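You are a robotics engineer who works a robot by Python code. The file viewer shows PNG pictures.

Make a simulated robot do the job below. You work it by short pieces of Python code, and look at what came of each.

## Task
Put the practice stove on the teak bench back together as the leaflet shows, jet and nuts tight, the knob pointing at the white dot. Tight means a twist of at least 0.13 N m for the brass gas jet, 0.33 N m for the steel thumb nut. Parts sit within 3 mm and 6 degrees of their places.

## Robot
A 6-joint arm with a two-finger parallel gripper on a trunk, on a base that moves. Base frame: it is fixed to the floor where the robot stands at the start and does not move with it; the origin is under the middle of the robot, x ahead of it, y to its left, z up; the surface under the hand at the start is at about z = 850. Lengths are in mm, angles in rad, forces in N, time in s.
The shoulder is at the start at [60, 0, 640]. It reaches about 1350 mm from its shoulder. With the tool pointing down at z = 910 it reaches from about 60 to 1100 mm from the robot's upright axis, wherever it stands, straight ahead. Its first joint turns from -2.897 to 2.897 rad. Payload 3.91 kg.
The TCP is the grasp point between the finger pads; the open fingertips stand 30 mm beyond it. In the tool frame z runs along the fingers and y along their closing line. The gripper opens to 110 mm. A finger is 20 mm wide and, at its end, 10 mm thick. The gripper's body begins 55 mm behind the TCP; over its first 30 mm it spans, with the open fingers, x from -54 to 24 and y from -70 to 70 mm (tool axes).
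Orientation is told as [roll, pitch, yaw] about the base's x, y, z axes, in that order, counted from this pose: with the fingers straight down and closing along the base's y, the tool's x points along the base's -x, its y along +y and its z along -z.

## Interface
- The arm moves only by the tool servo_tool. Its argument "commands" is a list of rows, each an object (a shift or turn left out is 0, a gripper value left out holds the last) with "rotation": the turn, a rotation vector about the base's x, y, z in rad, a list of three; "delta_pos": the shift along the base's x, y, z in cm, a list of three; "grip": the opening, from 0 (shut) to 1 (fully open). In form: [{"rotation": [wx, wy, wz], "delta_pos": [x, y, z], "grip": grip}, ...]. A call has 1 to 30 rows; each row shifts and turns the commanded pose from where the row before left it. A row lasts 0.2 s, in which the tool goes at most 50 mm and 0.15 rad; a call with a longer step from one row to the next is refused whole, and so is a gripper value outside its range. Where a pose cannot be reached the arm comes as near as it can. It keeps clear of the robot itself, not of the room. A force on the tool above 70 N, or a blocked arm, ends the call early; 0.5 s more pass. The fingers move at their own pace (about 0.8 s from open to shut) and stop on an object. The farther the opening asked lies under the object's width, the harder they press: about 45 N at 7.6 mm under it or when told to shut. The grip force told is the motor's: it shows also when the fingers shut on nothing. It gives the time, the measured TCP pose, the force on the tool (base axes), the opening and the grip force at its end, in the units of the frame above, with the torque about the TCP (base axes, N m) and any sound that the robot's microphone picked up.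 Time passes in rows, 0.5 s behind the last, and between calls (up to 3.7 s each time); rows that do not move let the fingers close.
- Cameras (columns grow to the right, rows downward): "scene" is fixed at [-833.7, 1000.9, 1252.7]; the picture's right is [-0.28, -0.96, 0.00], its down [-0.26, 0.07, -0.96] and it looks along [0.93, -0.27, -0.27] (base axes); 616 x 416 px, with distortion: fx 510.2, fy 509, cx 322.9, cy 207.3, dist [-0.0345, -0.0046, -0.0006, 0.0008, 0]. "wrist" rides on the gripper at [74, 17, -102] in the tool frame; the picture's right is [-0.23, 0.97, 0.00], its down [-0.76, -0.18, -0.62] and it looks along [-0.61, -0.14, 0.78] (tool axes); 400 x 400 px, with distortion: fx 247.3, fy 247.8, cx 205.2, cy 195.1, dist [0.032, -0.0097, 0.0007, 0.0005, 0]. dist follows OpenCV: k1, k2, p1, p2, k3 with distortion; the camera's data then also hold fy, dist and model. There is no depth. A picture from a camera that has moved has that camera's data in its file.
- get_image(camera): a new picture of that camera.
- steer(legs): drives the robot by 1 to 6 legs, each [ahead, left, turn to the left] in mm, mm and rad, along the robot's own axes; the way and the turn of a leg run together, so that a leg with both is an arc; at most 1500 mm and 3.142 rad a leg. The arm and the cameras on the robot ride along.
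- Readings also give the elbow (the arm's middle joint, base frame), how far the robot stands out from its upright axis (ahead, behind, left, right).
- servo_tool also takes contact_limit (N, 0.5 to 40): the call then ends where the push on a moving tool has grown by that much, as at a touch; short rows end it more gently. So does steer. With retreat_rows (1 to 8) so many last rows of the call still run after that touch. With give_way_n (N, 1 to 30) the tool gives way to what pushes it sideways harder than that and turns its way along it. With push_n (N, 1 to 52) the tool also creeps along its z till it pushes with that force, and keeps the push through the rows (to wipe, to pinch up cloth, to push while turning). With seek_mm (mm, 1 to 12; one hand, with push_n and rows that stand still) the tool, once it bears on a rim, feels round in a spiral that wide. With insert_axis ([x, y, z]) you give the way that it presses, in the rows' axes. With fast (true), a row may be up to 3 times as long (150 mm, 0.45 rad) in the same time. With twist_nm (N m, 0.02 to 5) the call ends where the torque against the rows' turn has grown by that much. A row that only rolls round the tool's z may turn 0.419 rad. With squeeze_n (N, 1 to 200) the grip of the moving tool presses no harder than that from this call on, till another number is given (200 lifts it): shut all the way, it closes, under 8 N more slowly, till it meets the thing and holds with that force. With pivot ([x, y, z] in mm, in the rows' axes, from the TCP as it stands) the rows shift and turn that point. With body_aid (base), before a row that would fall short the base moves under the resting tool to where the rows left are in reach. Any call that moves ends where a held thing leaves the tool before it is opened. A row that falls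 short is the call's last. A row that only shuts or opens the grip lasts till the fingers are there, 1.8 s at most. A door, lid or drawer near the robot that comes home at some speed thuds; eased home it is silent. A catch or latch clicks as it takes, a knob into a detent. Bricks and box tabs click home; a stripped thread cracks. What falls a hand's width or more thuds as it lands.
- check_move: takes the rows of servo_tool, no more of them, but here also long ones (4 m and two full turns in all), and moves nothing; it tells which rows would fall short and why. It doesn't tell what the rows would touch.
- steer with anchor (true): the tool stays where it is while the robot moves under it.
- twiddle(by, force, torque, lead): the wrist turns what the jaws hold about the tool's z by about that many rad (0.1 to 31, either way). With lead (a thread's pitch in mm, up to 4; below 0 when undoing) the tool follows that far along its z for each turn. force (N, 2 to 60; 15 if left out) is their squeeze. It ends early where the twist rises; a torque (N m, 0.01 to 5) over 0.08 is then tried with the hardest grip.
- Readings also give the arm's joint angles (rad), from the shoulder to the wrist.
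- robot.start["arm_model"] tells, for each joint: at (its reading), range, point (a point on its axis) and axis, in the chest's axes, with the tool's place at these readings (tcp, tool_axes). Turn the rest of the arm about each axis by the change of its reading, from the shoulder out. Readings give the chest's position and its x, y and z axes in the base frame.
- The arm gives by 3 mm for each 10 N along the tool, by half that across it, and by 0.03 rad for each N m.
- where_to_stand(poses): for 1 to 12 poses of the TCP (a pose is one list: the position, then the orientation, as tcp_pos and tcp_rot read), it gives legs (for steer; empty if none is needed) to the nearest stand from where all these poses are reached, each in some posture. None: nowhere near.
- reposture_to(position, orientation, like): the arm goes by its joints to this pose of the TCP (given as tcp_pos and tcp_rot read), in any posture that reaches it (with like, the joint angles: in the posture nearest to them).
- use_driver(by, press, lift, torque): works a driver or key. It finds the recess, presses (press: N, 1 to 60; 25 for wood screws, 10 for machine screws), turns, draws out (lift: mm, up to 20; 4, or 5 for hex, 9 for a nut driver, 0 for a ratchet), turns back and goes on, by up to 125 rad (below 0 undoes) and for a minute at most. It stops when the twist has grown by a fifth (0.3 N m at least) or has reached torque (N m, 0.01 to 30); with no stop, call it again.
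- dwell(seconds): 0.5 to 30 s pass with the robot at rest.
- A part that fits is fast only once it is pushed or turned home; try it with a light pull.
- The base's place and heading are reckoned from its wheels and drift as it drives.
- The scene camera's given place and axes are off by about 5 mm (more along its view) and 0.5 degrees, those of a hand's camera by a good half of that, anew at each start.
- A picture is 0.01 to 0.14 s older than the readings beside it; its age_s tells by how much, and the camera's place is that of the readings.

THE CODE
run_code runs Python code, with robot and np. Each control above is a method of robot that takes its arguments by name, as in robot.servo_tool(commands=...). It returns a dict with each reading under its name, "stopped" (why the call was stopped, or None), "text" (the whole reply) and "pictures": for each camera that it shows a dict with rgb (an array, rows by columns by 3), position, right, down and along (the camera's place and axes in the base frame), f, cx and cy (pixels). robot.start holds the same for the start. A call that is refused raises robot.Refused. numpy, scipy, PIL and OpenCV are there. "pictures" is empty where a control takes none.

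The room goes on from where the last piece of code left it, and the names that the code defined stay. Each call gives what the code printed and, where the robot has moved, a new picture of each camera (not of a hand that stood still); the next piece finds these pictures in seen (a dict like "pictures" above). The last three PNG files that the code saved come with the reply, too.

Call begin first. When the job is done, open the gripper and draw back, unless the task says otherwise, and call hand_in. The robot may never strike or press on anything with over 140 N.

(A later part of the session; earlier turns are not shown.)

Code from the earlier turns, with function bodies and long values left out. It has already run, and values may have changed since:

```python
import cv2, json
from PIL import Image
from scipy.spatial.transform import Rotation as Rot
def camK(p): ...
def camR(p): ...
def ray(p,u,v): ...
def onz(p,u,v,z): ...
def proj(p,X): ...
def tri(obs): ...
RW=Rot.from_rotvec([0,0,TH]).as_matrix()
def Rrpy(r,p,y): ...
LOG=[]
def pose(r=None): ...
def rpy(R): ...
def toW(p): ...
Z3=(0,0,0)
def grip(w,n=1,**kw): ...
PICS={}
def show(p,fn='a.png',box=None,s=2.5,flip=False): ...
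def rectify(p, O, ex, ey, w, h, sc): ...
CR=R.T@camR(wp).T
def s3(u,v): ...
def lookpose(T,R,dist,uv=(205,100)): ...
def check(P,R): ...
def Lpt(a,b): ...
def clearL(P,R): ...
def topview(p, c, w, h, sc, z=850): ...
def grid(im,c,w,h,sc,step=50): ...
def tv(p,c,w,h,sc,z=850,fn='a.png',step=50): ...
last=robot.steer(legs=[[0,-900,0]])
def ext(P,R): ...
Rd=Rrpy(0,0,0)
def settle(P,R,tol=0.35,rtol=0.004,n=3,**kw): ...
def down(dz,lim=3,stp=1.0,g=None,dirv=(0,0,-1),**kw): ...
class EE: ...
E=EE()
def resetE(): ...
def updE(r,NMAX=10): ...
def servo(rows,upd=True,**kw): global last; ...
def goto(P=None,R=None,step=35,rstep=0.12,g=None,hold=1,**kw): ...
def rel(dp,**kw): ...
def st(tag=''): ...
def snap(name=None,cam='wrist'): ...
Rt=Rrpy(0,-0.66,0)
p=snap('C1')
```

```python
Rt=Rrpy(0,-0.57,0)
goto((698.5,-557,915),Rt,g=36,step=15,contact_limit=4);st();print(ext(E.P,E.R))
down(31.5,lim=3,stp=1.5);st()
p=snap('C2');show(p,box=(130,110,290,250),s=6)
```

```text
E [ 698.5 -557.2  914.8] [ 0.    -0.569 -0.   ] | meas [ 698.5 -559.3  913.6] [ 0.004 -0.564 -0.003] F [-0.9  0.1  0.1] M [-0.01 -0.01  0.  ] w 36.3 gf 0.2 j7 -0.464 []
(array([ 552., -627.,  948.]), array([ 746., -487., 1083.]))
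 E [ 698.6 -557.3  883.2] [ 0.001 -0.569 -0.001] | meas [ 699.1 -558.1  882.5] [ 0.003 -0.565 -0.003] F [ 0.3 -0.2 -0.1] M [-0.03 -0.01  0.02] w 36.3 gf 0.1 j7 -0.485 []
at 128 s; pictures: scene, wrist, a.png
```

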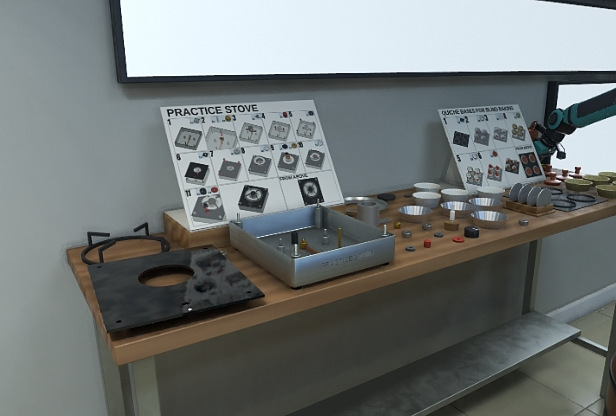

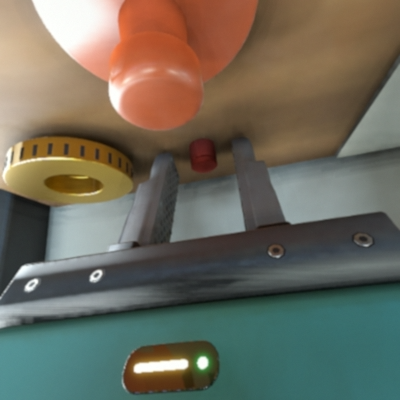

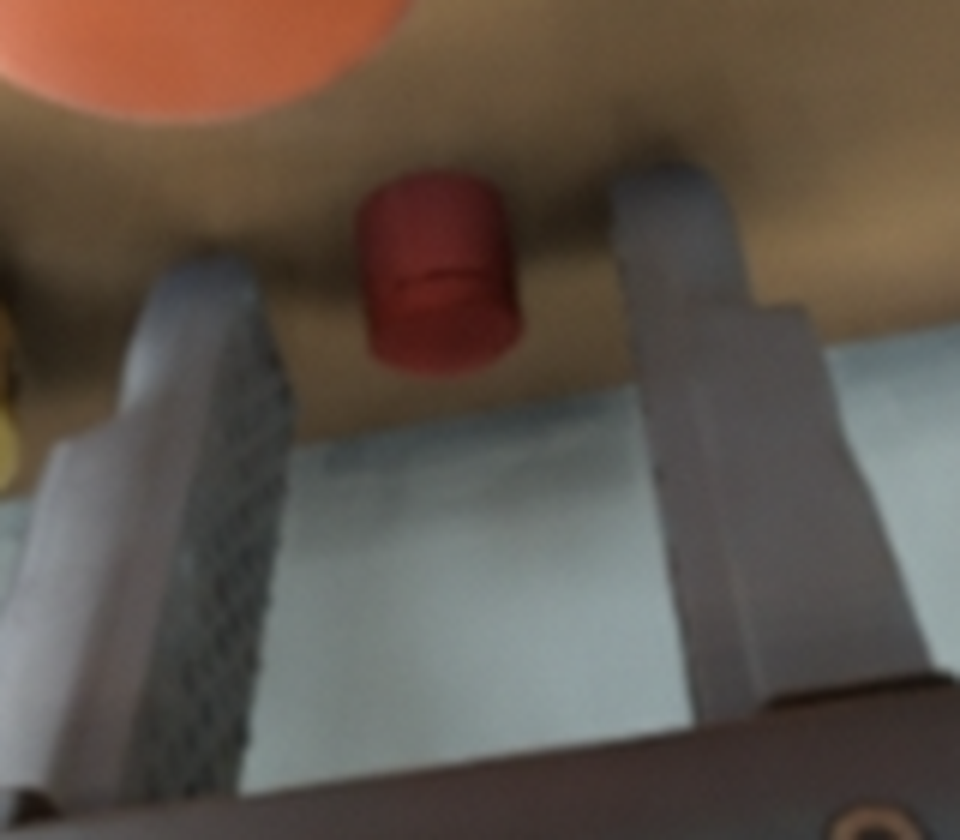

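```python
rel((0,0,-0.7));grip(0,squeeze_n=12);st()
rel((0,0,30),step=10);rel((-30,0,40),step=20);st()
p=snap('C3');show(p,box=(130,110,290,250),s=6)
```

```text
E [ 698.7 -557.2  882.3] [ 0.001 -0.569 -0.001] | meas [ 699.9 -556.5  881.3] [ 0.002 -0.57   0.   ] F [0.9 0.  0.6] M [ 0.02 -0.03 -0.02] w 15.4 gf 12.8 j7 -0.49 ['mean force: [0.05, 0.2, 0.14]']
 E [ 668.7 -557.2  952.4] [ 0.001 -0.569 -0.   ] | meas [ 668.6 -556.4  952.6] [ 0.003 -0.57   0.003] F [ 0.7 -0.3 -0.5] M [ 0.03 -0.02  0.02] w 15.3 gf 12.1 j7 -0.464 []
at 133 s; pictures: scene, wrist, a.png
```

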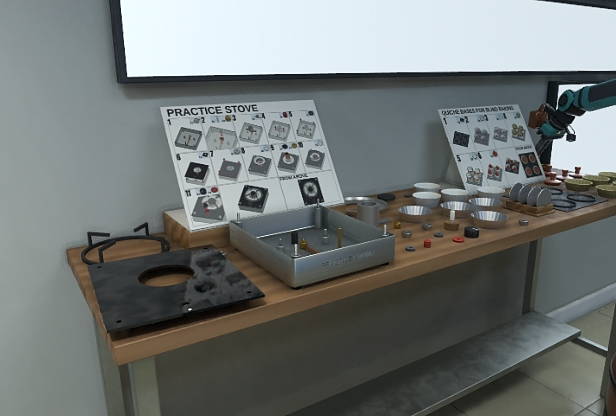

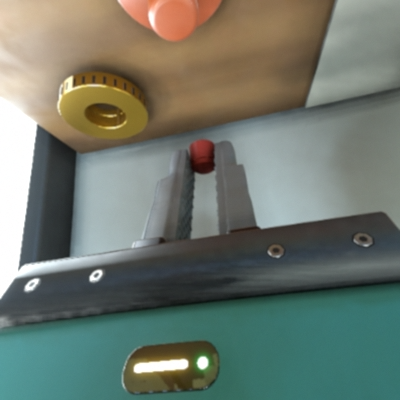

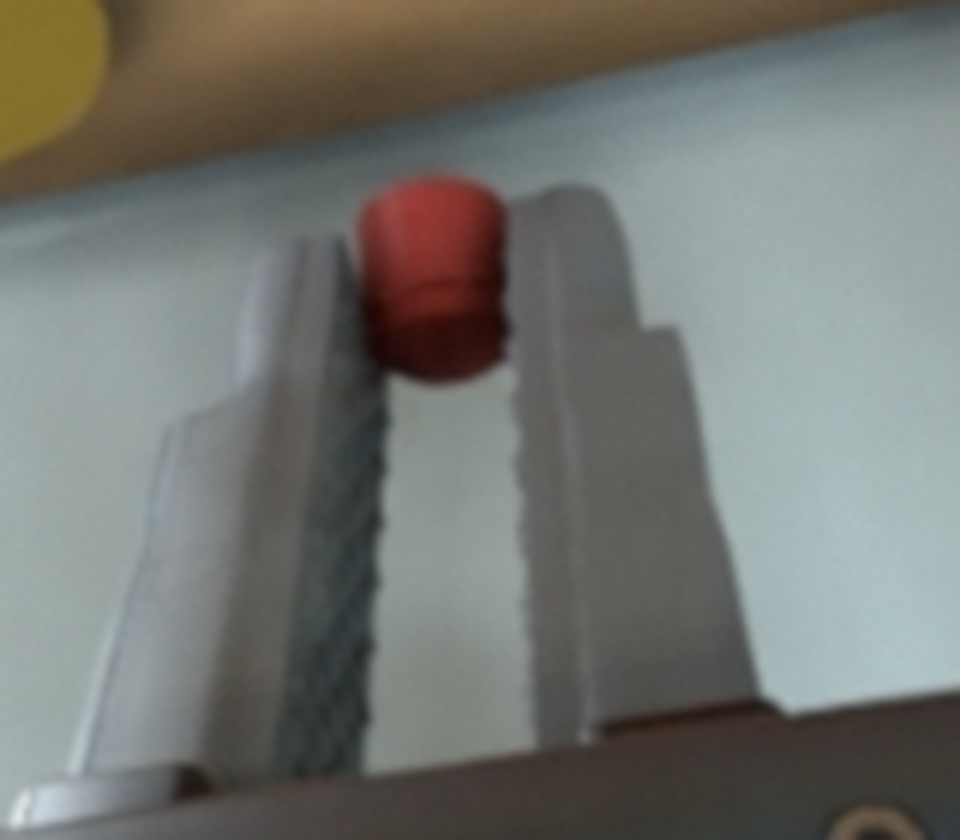

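```python
goto((450,-560,1030),Rt);print(check((278,8,900),Rt));goto((400,-300,1030),Rt);goto((278,10,1000),Rt);st()
goto((278,10,900),Rt);down(21,lim=2.5);st()
p=snap('C4');show(p,box=(130,110,290,250),s=6)
```

```text
every row is in reach
 E [ 277.9   10.1 1000.1] [-0.   -0.57 -0.  ] | meas [ 277.4   11.3 1000.7] [-0.002 -0.571 -0.   ] F [-0.2 -0.3 -0.1] M [-0.01  0.   -0.02] w 15.3 gf 12.3 j7 1.136 []
 E [277.9  10.  882.2] [-0.   -0.57 -0.  ] | meas [278.8  10.6 882.2] [ 0.001 -0.57  -0.001] F [-0.4  0.4  0.7] M [-0.01 -0.03  0.  ] w 15.3 gf 11.9 j7 1.276 ["stopped in row 20: the force on the tool changed by as much as was asked; the commanded pose now lies on the row's line, as far along as the tool got"]
at 146 s; pictures: scene, wrist, a.png
```

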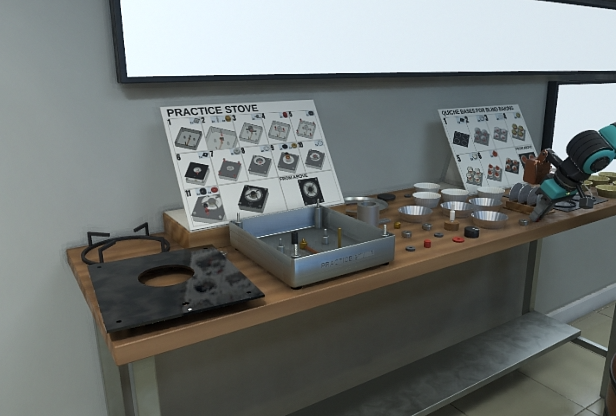

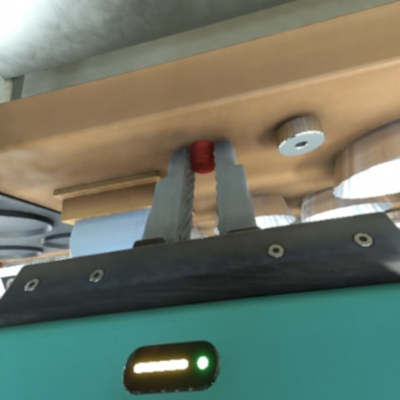

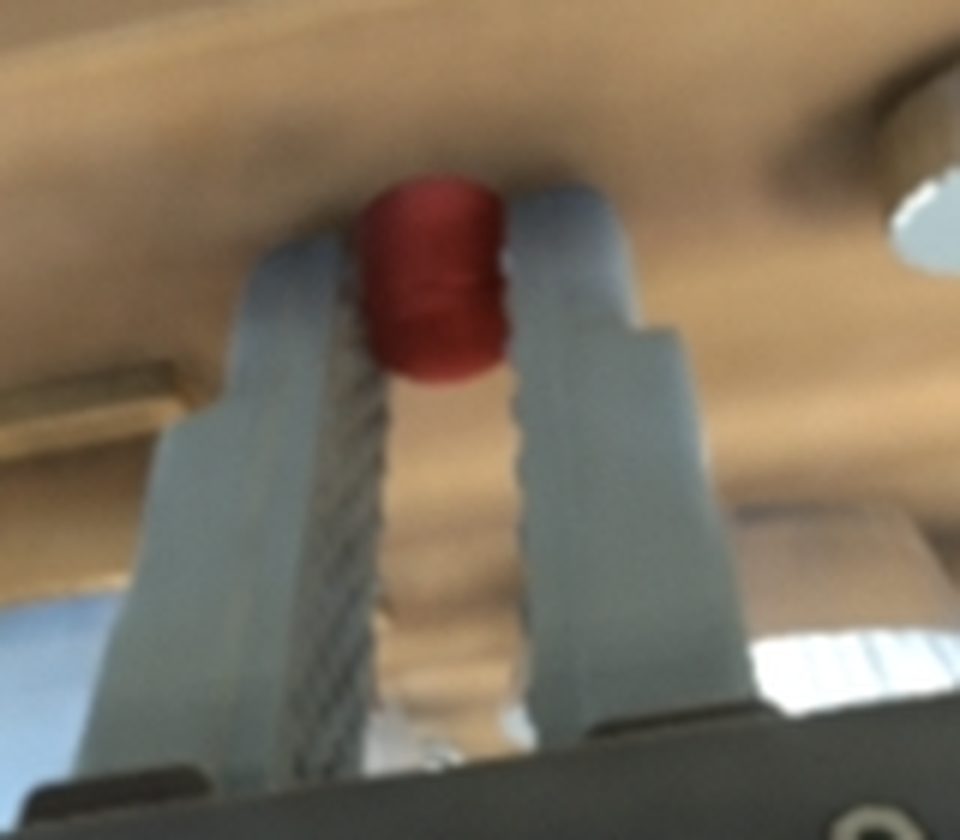

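```python
grip(30);rel((0,0,40),step=15);rel((0,0,110));p=snap('C5');show(p,'a0.png',s=2)
Rt=Rrpy(0,-0.5,0)
goto((400,-300,1030),Rt,g=86);goto((450,-632,1030),Rt);goto((660,-632,950),Rt);goto((690,-632.5,915),Rt,step=15,contact_limit=4);st();print(ext(E.P,E.R))
down(32,lim=3,stp=1.5);st()
p=snap('C6');show(p,'a1.png',box=(60,80,340,250),s=4)
```

```text
E [ 690.  -632.6  914.9] [ 0.  -0.5  0. ] | meas [ 689.9 -633.2  914.5] [ 0.001 -0.499  0.002] F [ 0.3 -0.5  1.1] M [0.   0.04 0.02] w 85.4 gf 0.0 j7 -0.552 []
(array([ 547., -703.,  952.]), array([ 743., -563., 1082.]))
 E [ 690.  -632.6  882.9] [-0.  -0.5  0. ] | meas [ 689.6 -633.   882.4] [-0.001 -0.499  0.002] F [ 0.2  0.5 -0.4] M [ 0.04 -0.01  0.03] w 85.4 gf 0.1 j7 -0.572 []
at 164 s; pictures: scene, wrist, a0.png, a1.png
```

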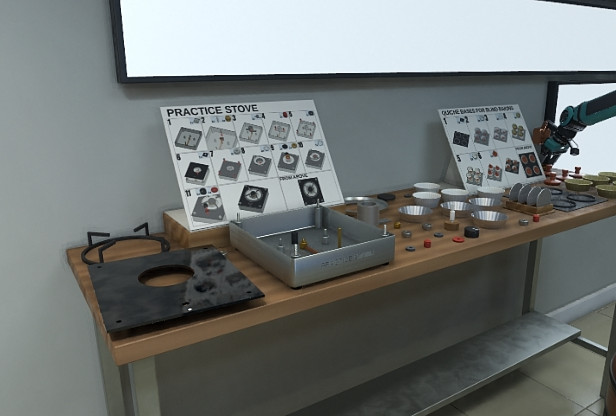

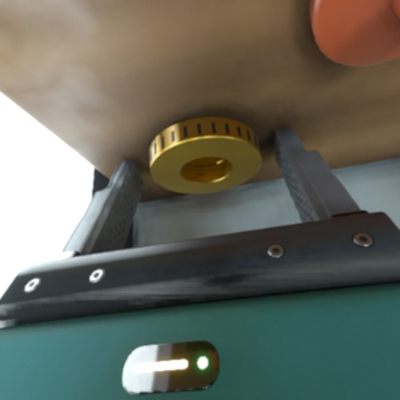

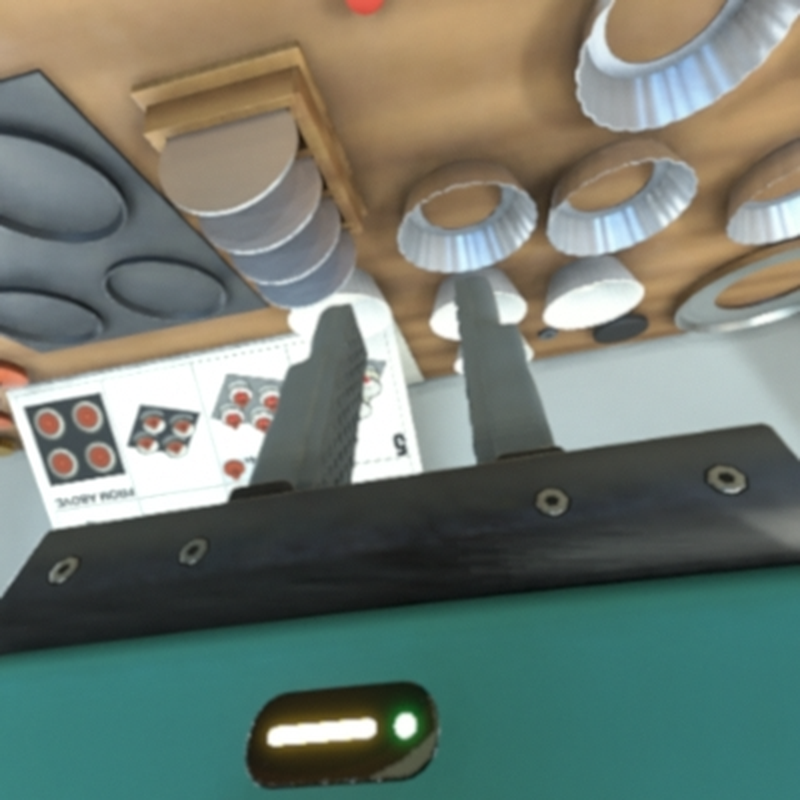

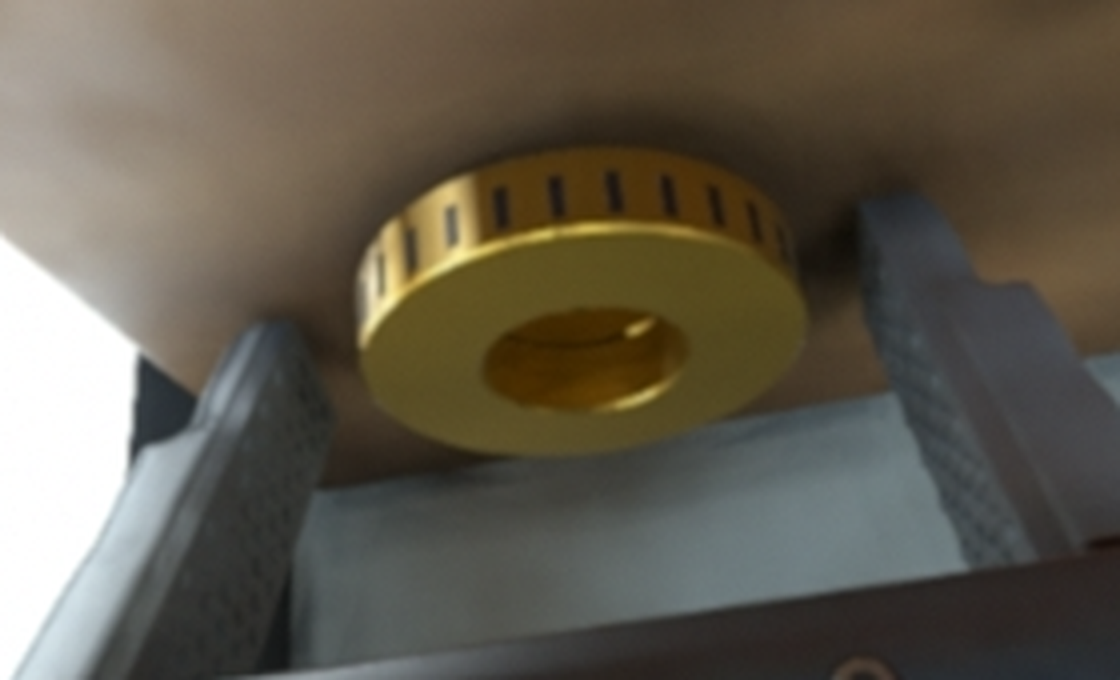

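```python
rel((0,0,-0.7));grip(0,squeeze_n=25);st()
rel((0,0,30),step=10);rel((-30,0,40),step=20);st()
last=robot.dwell(seconds=1);st()
p=snap('C7');show(p,box=(60,80,340,250),s=4)
```

```text
E [ 689.9 -632.6  882.2] [-0.  -0.5  0. ] | meas [ 689.7 -631.7  882.2] [-0.001 -0.5    0.002] F [-0.2  0.9 -0.2] M [0.02 0.03 0.  ] w 62.2 gf 21.9 j7 -0.574 ['mean force: [0.21, -0.01, 0.18]']
 E [ 659.8 -632.7  952.3] [-0.    -0.5    0.001] | meas [ 659.1 -632.9  953.7] [-0.001 -0.501  0.002] F [-0.2  0.3 -2.2] M [-0.01  0.03  0.  ] w 62.2 gf 22.9 j7 -0.555 []
 E [ 659.8 -632.7  952.3] [-0.    -0.5    0.001] | meas [ 660.4 -631.7  954. ] [-0.    -0.501  0.002] F [-0.9  0.2 -2.7] M [-0.03  0.03 -0.03] w 62.2 gf 23.3 j7 -0.555 ['mean force: [0.0, 0.01, -2.55]']
at 170 s; pictures: scene, wrist, a.png
```

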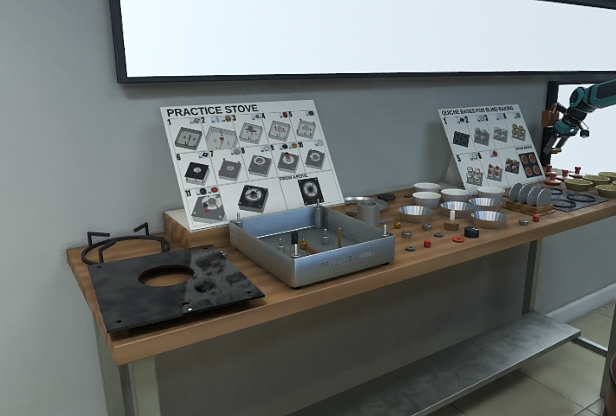

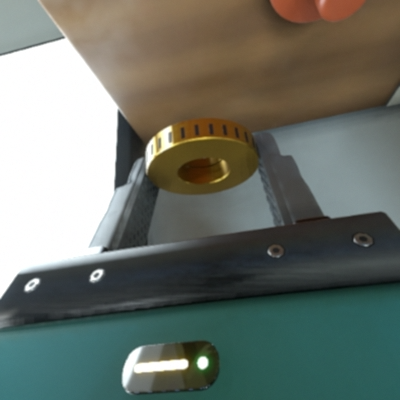

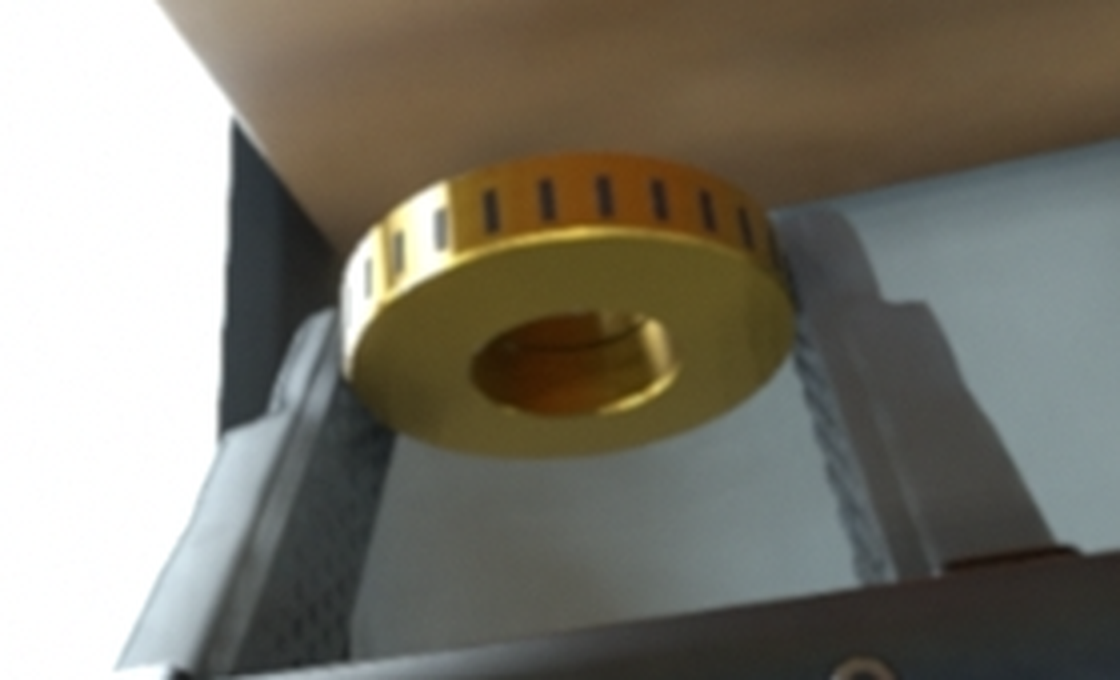

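```python
E.load=2.5
goto((450,-600,1030),Rt);goto((400,-300,1030),Rt);goto((345,34,1000),Rt);goto((345,34,925),Rt);st()
p=snap('C8');tv(p,(350,35),220,180,5,z=850,step=10)
```

```text
E [345.  34. 925.] [-0.  -0.5  0. ] | meas [345.4  33.6 925. ] [-0.002 -0.501  0.004] F [ 0.5  0.5 -1.5] M [0.   0.01 0.03] w 62.2 gf 22.9 j7 1.072 []
at 179 s; pictures: scene, wrist, a.png
```

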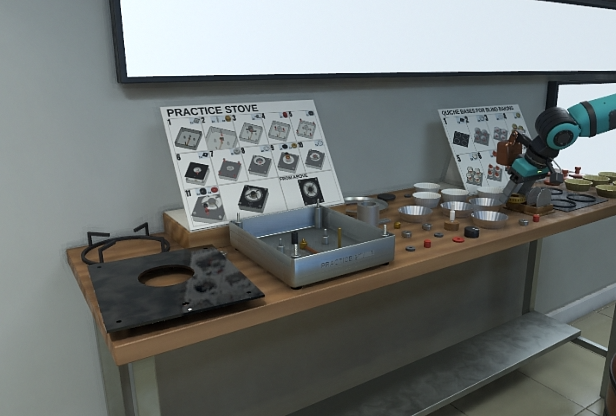

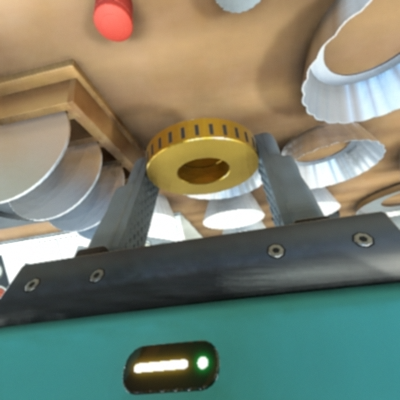

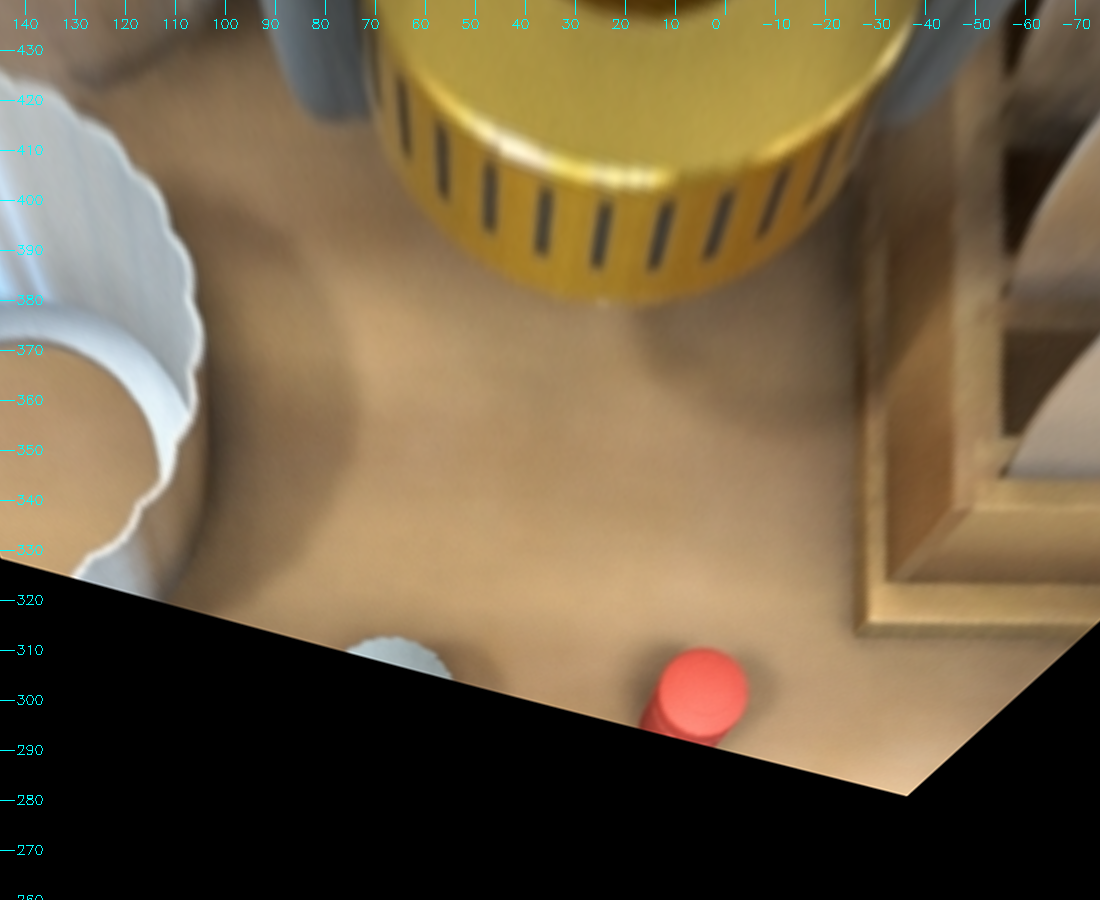

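```python
goto((345,32,900),Rt,contact_limit=3);st();down(21,lim=3);st()
E.load=0
grip(70);st();rel((0,0,45),step=15);goto((330,32,1040),Rd);st()
p=snap('C9');tv(p,(350,35),220,180,5,z=866,step=10)
```

```text
E [344.9  31.9 900.1] [-0.  -0.5  0. ] | meas [344.2  30.9 900.6] [-0.002 -0.501  0.004] F [ 0.2  0.6 -2.3] M [-0.01  0.    0.01] w 62.2 gf 22.9 j7 1.094 []
 E [344.9  31.9 882.2] [-0.  -0.5  0. ] | meas [344.8  30.8 882.2] [-0.002 -0.501  0.004] F [ 0.3 -0.2 -2.2] M [-0.01  0.    0.  ] w 62.2 gf 22.0 j7 1.117 ["stopped in row 20: the force on the tool changed by as much as was asked; the commanded pose now lies on the row's line, as far along as the tool got"]
 E [344.9  31.9 882.2] [-0.  -0.5  0. ] | meas [344.2  31.9 881.6] [-0.002 -0.501  0.004] F [-0.7  0.9  1. ] M [0.04 0.01 0.  ] w 70.0 gf 0.1 j7 1.115 ['mean force: [0.19, 0.33, -0.5]']
 E [ 329.9   31.8 1039.6] [-0. -0. -0.] | meas [ 328.6   29.6 1038.8] [ 0.    -0.001 -0.   ] F [ 0.1 -0.3 -0.9] M [-0.02  0.01  0.02] w 70.0 gf 0.0 j7 0.742 []
at 188 s; pictures: scene, wrist, a.png
```

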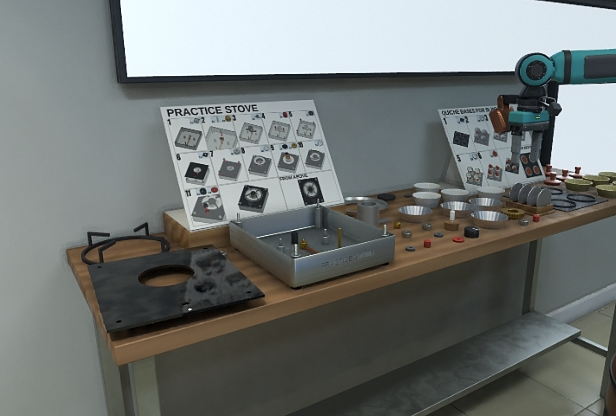

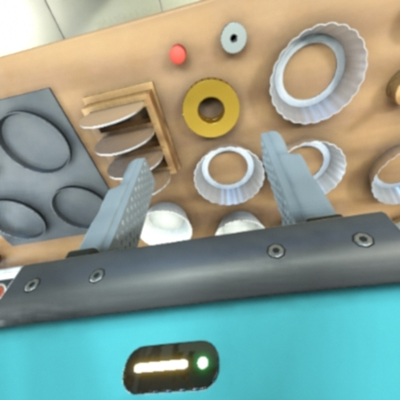

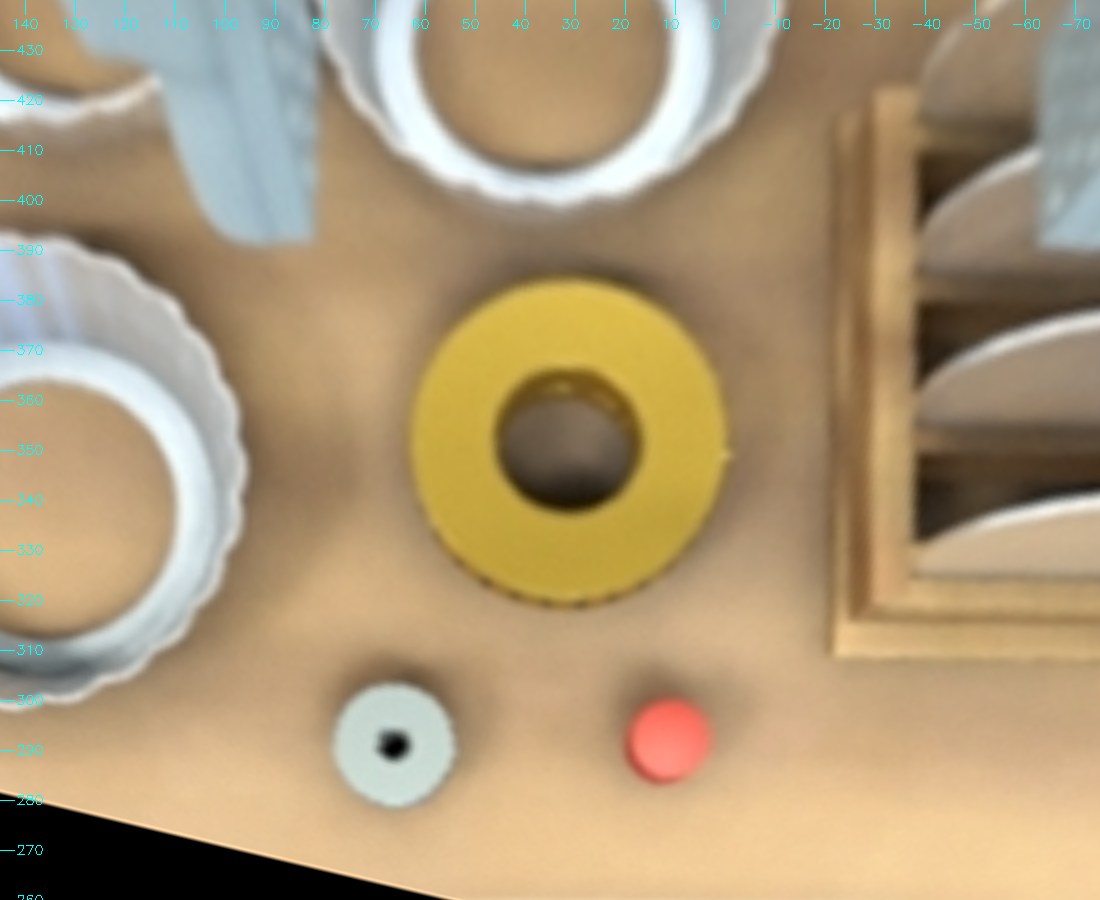

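```python
goto((330,-330,1150),Rd,step=45)
last=robot.steer(legs=[[0,880,0]]);resetE();st();print(last['robot x, y, heading'],RW.T@np.array(last['chest position']))
goto((330,360,1030),Rd,g=110);st()
p=snap('K0');tv(p,(390,350),340,260,4,z=856,step=10)
```

```text
E [ 302.4  542.1 1152. ] [-0.001  0.     0.01 ] | meas [ 302.4  542.1 1152. ] [-0.001  0.     0.01 ] F [-0.5 -0.2 -0.3] M [ 0.02 -0.01 -0.01] w 70.0 gf 0.0 j7 0.021 []
[-322.5, 451.8, 0.362] [-101.013  529.72   638.6  ]
 E [ 329.9  359.8 1030.4] [ 0.001 -0.002 -0.001] | meas [ 329.7  359.6 1030.7] [ 0.003 -0.003 -0.003] F [0.5 0.3 0.7] M [-0.02 -0.03  0.02] w 109.8 gf 0.1 j7 -0.375 []
at 198 s; pictures: scene, wrist, a.png
```

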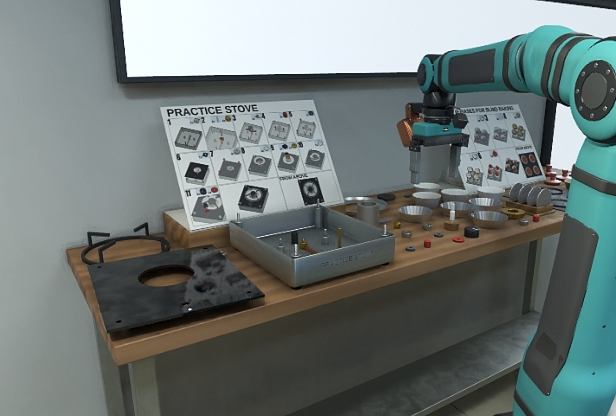

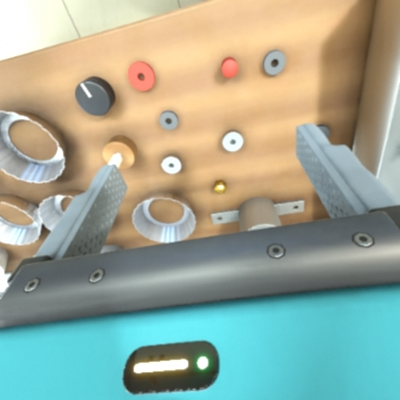

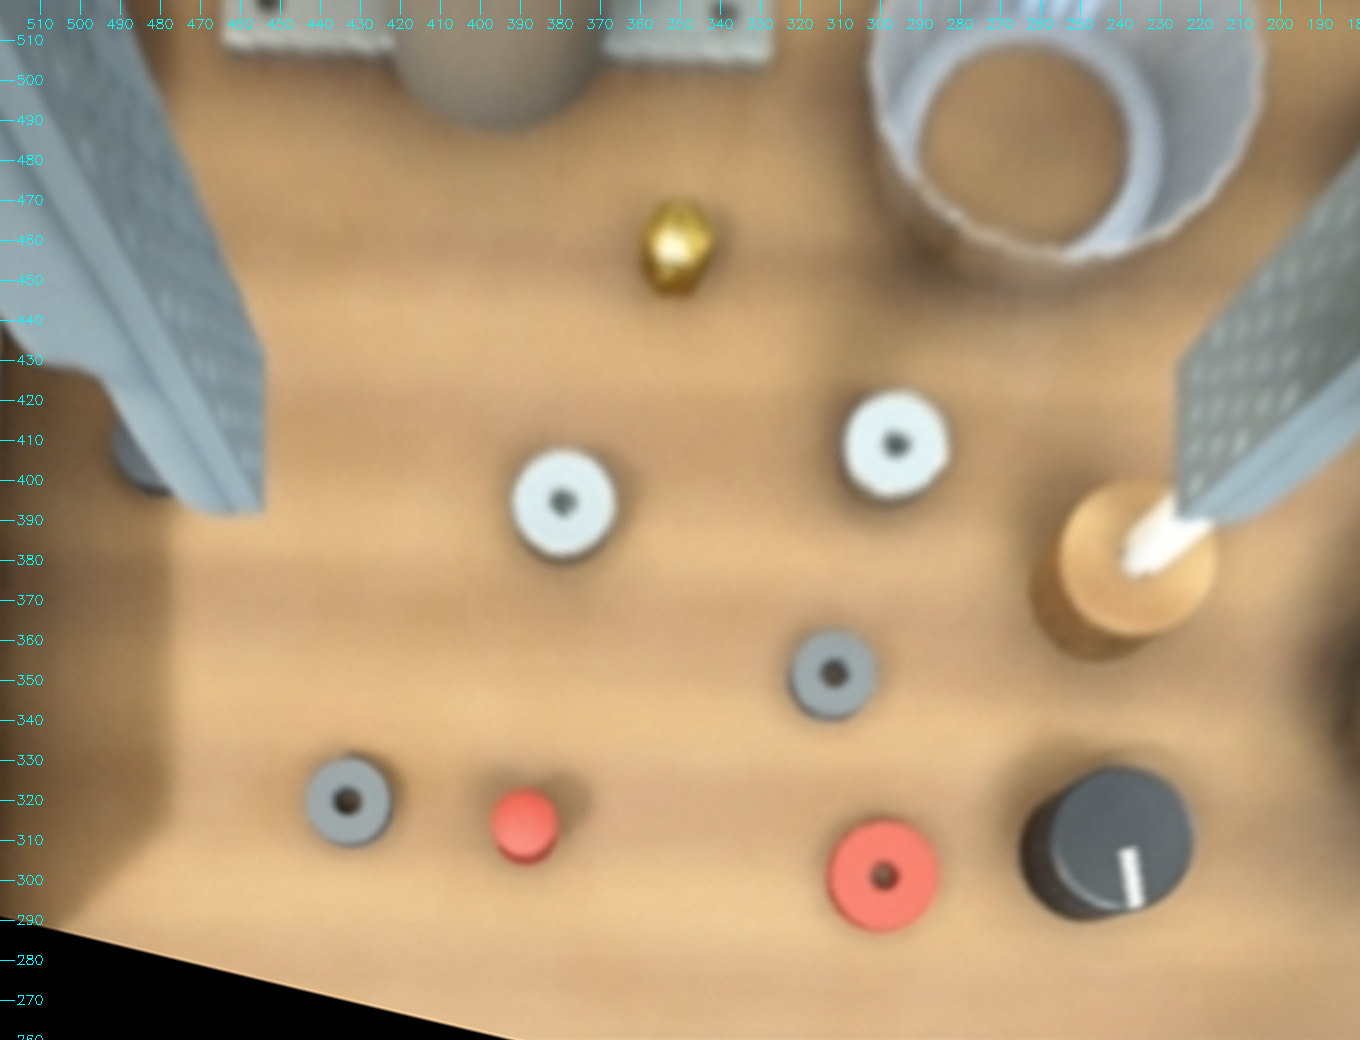

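```python
CAL=[]
views=[((340,365,990),0,0,0),((380,340,1000),0.15,0.1,0.0),((330,350,990),0,-0.25,0.5),((350,360,990),0,0,0.9),((350,360,1000),0,0,1.5),((350,360,990),0,0,2.1),((350,340,1040),0.1,0.1,2.4),
((350,360,990),-0.2,0,1.2),((350,360,1060),0,0,0.3),((350,360,990),0,0,-0.6),((350,350,990),0,0,-1.2),((350,350,1000),0,0,-1.7),((350,350,1030),0,-0.2,-2.2),((340,370,990),0.2,-0.2,-1.0),((310,340,990),0,-0.4,-0.2),((400,360,1030),0,0.2,-0.2),((340,400,985),0,0,0)]
for i,(P,a,b,y) in enumerate(views):
    R=Rrpy(0,0,y);R=Rot.from_euler('xy',[a,b]).as_matrix()@R
    goto(P,R,rstep=0.14,hold=2)
    p=snap();CAL.append(p)
    print(i,(p['tcp'][0]-np.array(P)).round(1),Rot.from_matrix(p['tcp'][1]@R.T).as_rotvec().round(3),(E.P-P).round(1),(p['tcp'][1].T@(p['position']-p['tcp'][0])).round(1))
ims=[c['rgb'][:260] for c in CAL]+[np.zeros((260,400,3),np.uint8)]*3
Image.fromarray(np.vstack([np.hstack(ims[i:i+4]) for i in range(0,20,4)])).save('a.png')
```

```text
0 [-0.9 -0.2 -1. ] [ 0.003 -0.    -0.001] [-0.3 -0.1 -0.3] [  73.7   18.4 -104.2]
1 [-0.3 -1.2 -1.3] [ 0.     0.001 -0.003] [-0.1 -0.3 -0.3] [  73.8   17.8 -102.6]
2 [-0.3 -0.2  1.1] [-0.003  0.001  0.005] [-0.1 -0.   0.2] [  74.    18.1 -101.8]
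3 [ 0.5 -0.1 -0.5] [ 0.    -0.001  0.001] [ 0.1 -0.  -0.1] [  75.3   17.7 -102. ]
4 [-0.  -0.1  0.2] [-0.003  0.006  0.003] [-0. -0.  0.] [  71.9   18.  -102. ]
5 [ 0.6 -1.  -0.3] [ 0.002 -0.001  0.001] [ 0.1 -0.1 -0. ] [  71.2   17.8 -102.9]
6 [0.2 0.1 0.4] [ 0.001 -0.002  0.   ] [0. 0. 0.] [  72.3   17.7 -102.2]
7 [0.6 0.2 1.2] [ 0.005 -0.002 -0.002] [0.1 0.  0.1] [  73.6   18.7 -100.3]
8 [ 0.7 -0.2  0.4] [-0.001 -0.003 -0.002] [ 0.1 -0.   0. ] [  72.7   17.2 -102.4]
9 [-0.1  0.7 -0.5] [0.006 0.003 0.002] [-0.   0.1 -0. ] [  74.4   17.3 -101.5]
10 [ 2.  -0.1 -0.5] [ 0.001  0.004 -0.004] [ 0.2 -0.  -0. ] [  74.2   17.  -103.7]
11 [0.9 0.5 0.8] [ 0.001  0.002 -0.007] [0.1 0.  0.1] [  73.4   16.7 -101.6]
12 [ 0.3  0.2 -0.5] [0.006 0.005 0.   ] [ 0.  0. -0.] [  74.4   17.3 -101.9]
13 [-0.  -0.1  1.2] [-0.002  0.002  0.001] [-0.  -0.   0.1] [  74.7   17.9 -100.9]
14 [-1.9  1.3  0.8] [-0.002  0.001 -0.001] [-0.2  0.1  0.1] [  72.8   15.9 -101.5]
15 [-0.2 -1.   0.8] [-0.005 -0.001 -0.   ] [-0.  -0.1  0.1] [  74.1   17.8 -102.2]
16 [-1.  -0.9  0.7] [-0.006 -0.     0.001] [-0.1 -0.1  0.1] [  73.7   18.  -102.2]
at 226 s; pictures: scene, wrist, a.png
```

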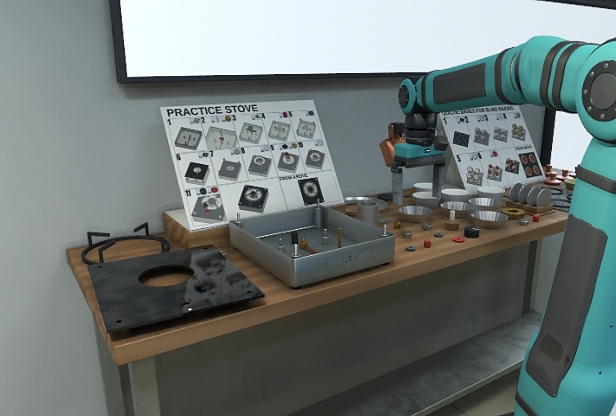

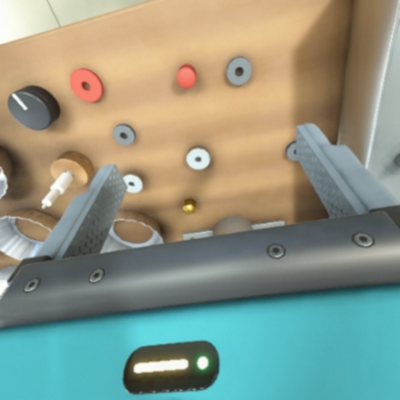

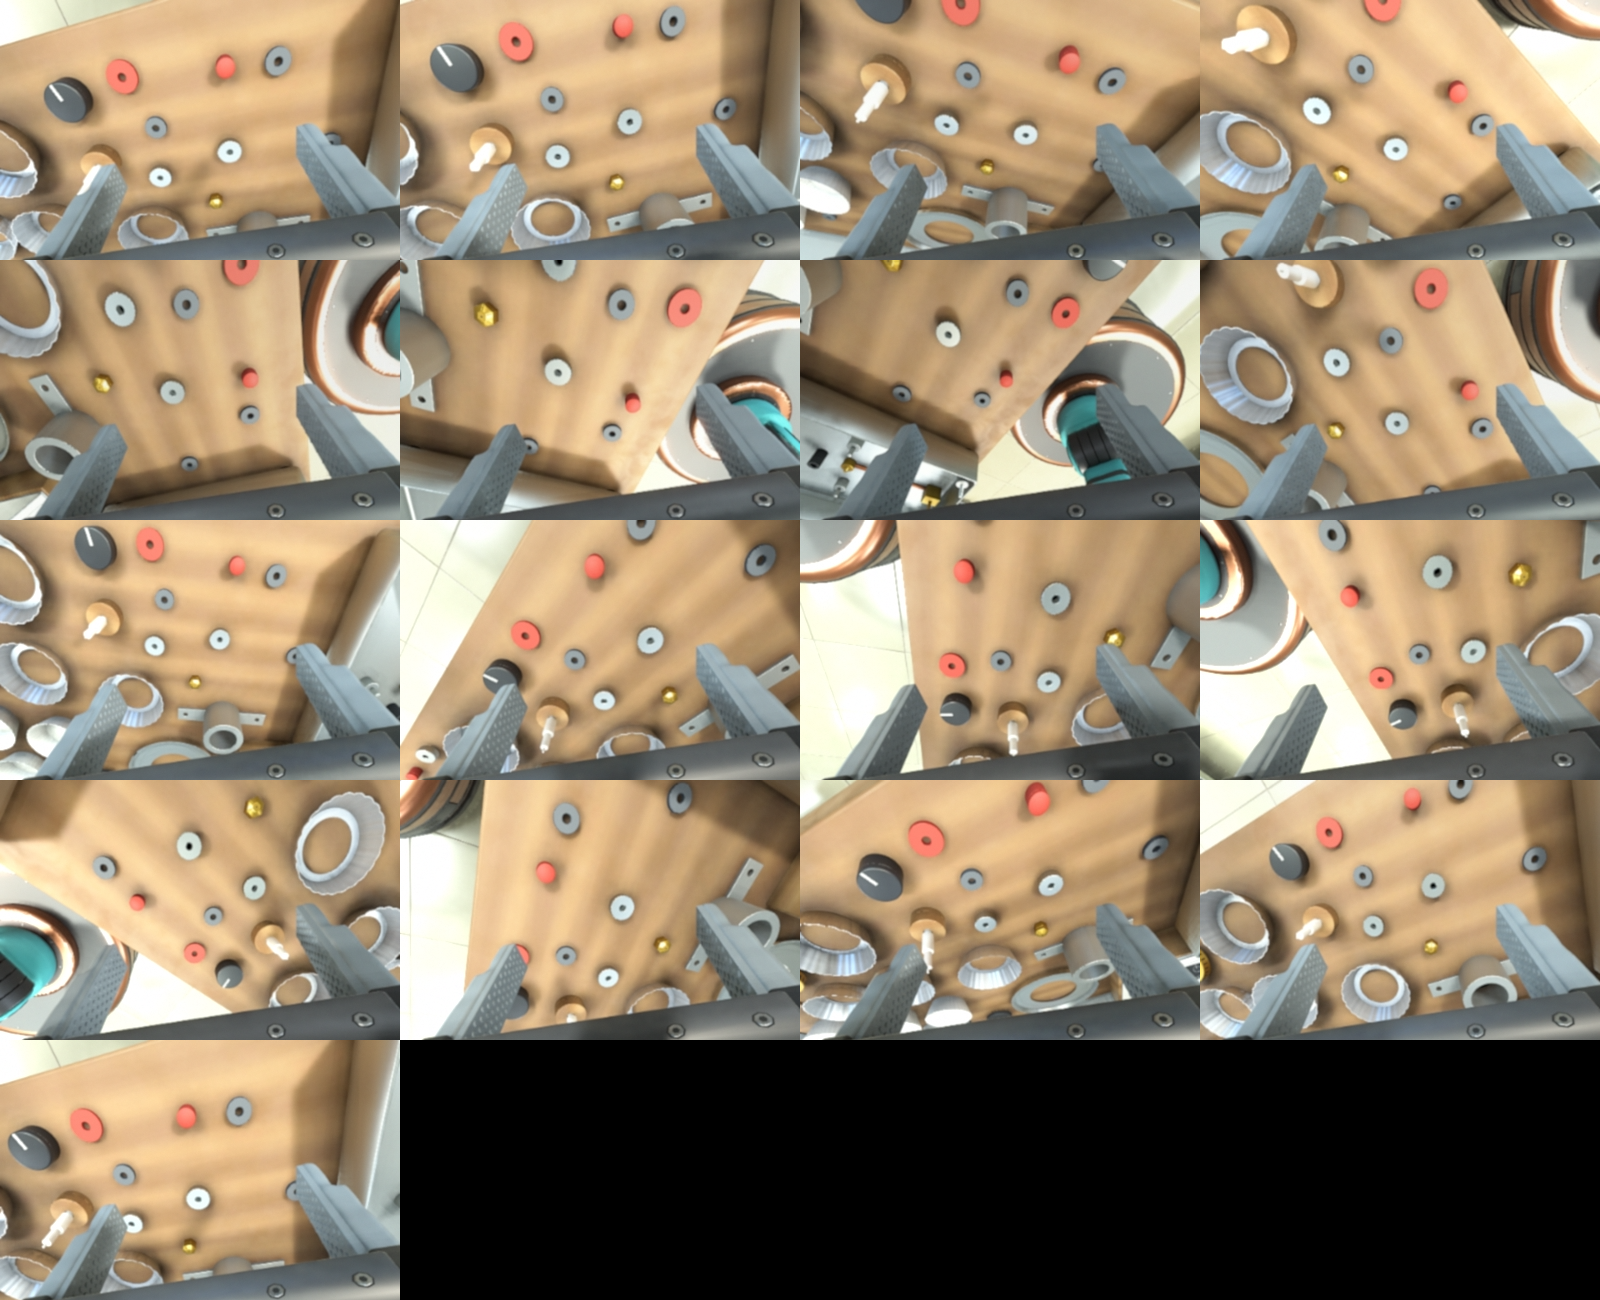

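```python
from scipy.optimize import least_squares
from scipy.ndimage import map_coordinates, gaussian_filter1d
def projf(p,X):
    Y=(np.array(X,float)-p['position'])@camR(p).T
    x=Y[...,0]/Y[...,2];y=Y[...,1]/Y[...,2];k1,k2,p1,p2,k3=p['dist'];r2=x*x+y*y
    rad=1+k1*r2+k2*r2*r2
    return np.stack([(x*rad+2*p1*x*y+p2*(r2+2*x*x))*p['f']+p['cx'],(y*rad+p1*(r2+2*y*y)+2*p2*x*y)*p['fy']+p['cy']],-1)
def samp(p,X):
    uv=projf(p,X);im=p['rgb'].astype(float)
    return np.stack([map_coordinates(im[...,k],[uv[...,1],uv[...,0]],order=3,mode='nearest') for k in range(3)],-1),uv
def fitcirc(p,c,r,dl=2.5,sign=0,chan=None,arc=None,it=3,fixr=False,N=60):
    c=np.array(c,float);r0=r
    a=np.linspace(0,2*np.pi,N,endpoint=False) if arc is None else np.concatenate([np.radians(np.linspace(x,y,max(4,int(N*(y-x)/360)))) for x,y in arc])
    U=np.stack([np.cos(a),np.sin(a),0*a],-1)
    for k in range(it):
        t=np.arange(max(0.2,r-dl),r+dl,0.1)
        I,uv=samp(p,c+U[:,None,:]*t[None,:,None])
        if chan is not None: G=np.gradient(gaussian_filter1d(chan(I),2,axis=1),axis=1)*(sign or 1); G=G if sign else np.abs(G)
        elif sign: G=sign*np.gradient(gaussian_filter1d(I.mean(-1),2,axis=1),axis=1)
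        else: G=np.linalg.norm(np.gradient(gaussian_filter1d(I,2,axis=1),axis=1),axis=-1)
        j=G.argmax(1);ok=(j>0)&(j<len(t)-1)
        pts=c[:2]+U[:,:2]*t[j][:,None];pts=pts[ok]
        if len(pts)<6: return None
        f=lambda x:np.linalg.norm(pts-x[:2],axis=1)-(r0 if fixr else x[2])
        s=least_squares(f,[c[0],c[1],r],loss='cauchy',f_scale=0.25)
        c[:2]=s.x[:2];r=r0 if fixr else s.x[2];dl=max(1.3,dl*0.7)
    e=f(s.x);return dict(c=c,r=r,inl=(np.abs(e)<0.45).sum()/len(a),pts=pts)
def blob(p,c,r):
    # coarse search: dark hole inside a brighter ring
    sc=2;w=40
    im=topview(p,c,w,w,sc,c[2]).astype(np.float32).mean(-1)
    yy,xx=np.mgrid[-16:17,-16:17]/sc;rr=np.hypot(xx,yy)
    k=(rr<r-0.5)/(rr<r-0.5).sum()*-1.+((rr>r+1)&(rr<r+4))/((rr>r+1)&(rr<r+4)).sum()
    S=cv2.filter2D(im,-1,k.astype(np.float32));m=int(w*sc/2);q=S[m-10:m+11,m-10:m+11];j=np.unravel_index(q.argmax(),q.shape)
    return np.array([c[0]-(j[0]-10)/sc,c[1]-(j[1]-10)/sc,c[2]])
FE=dict(wA=((320,433,855),3.4),wB=((352,311.5,855),3.4),wC=((410,481,855),3.4),rw=((301,299,854),3.6),n1=((393,379.5,862),3.1),n2=((406,297,862),3.1))
OBS=[];tiles=[]
for i,p in enumerate(CAL):
    row=[]
    for k,(c,r) in FE.items():
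        uv=projf(p,np.array(c));t=np.zeros((90,90,3),np.uint8)
        if 12<uv[0]<388 and 10<uv[1]<225:
            f=fitcirc(p,blob(p,c,r),r,dl=2,sign=1)
            if f:
                t=topview(p,f['c'],30,30,3,c[2]).copy();good=f['inl']>0.7 and abs(f['r']-r)<0.7
                cv2.circle(t,(45,45),int(round(f['r']*3)),(0,255,0) if good else (255,0,255),1)
                if good: OBS.append((i,k,projf(p,f['c'])))
        row.append(t)
    tiles.append(np.vstack(row))
Image.fromarray(np.hstack(tiles)).save('a.png');print(len(OBS))
```

```text
82
at 226 s; pictures: a.png
```

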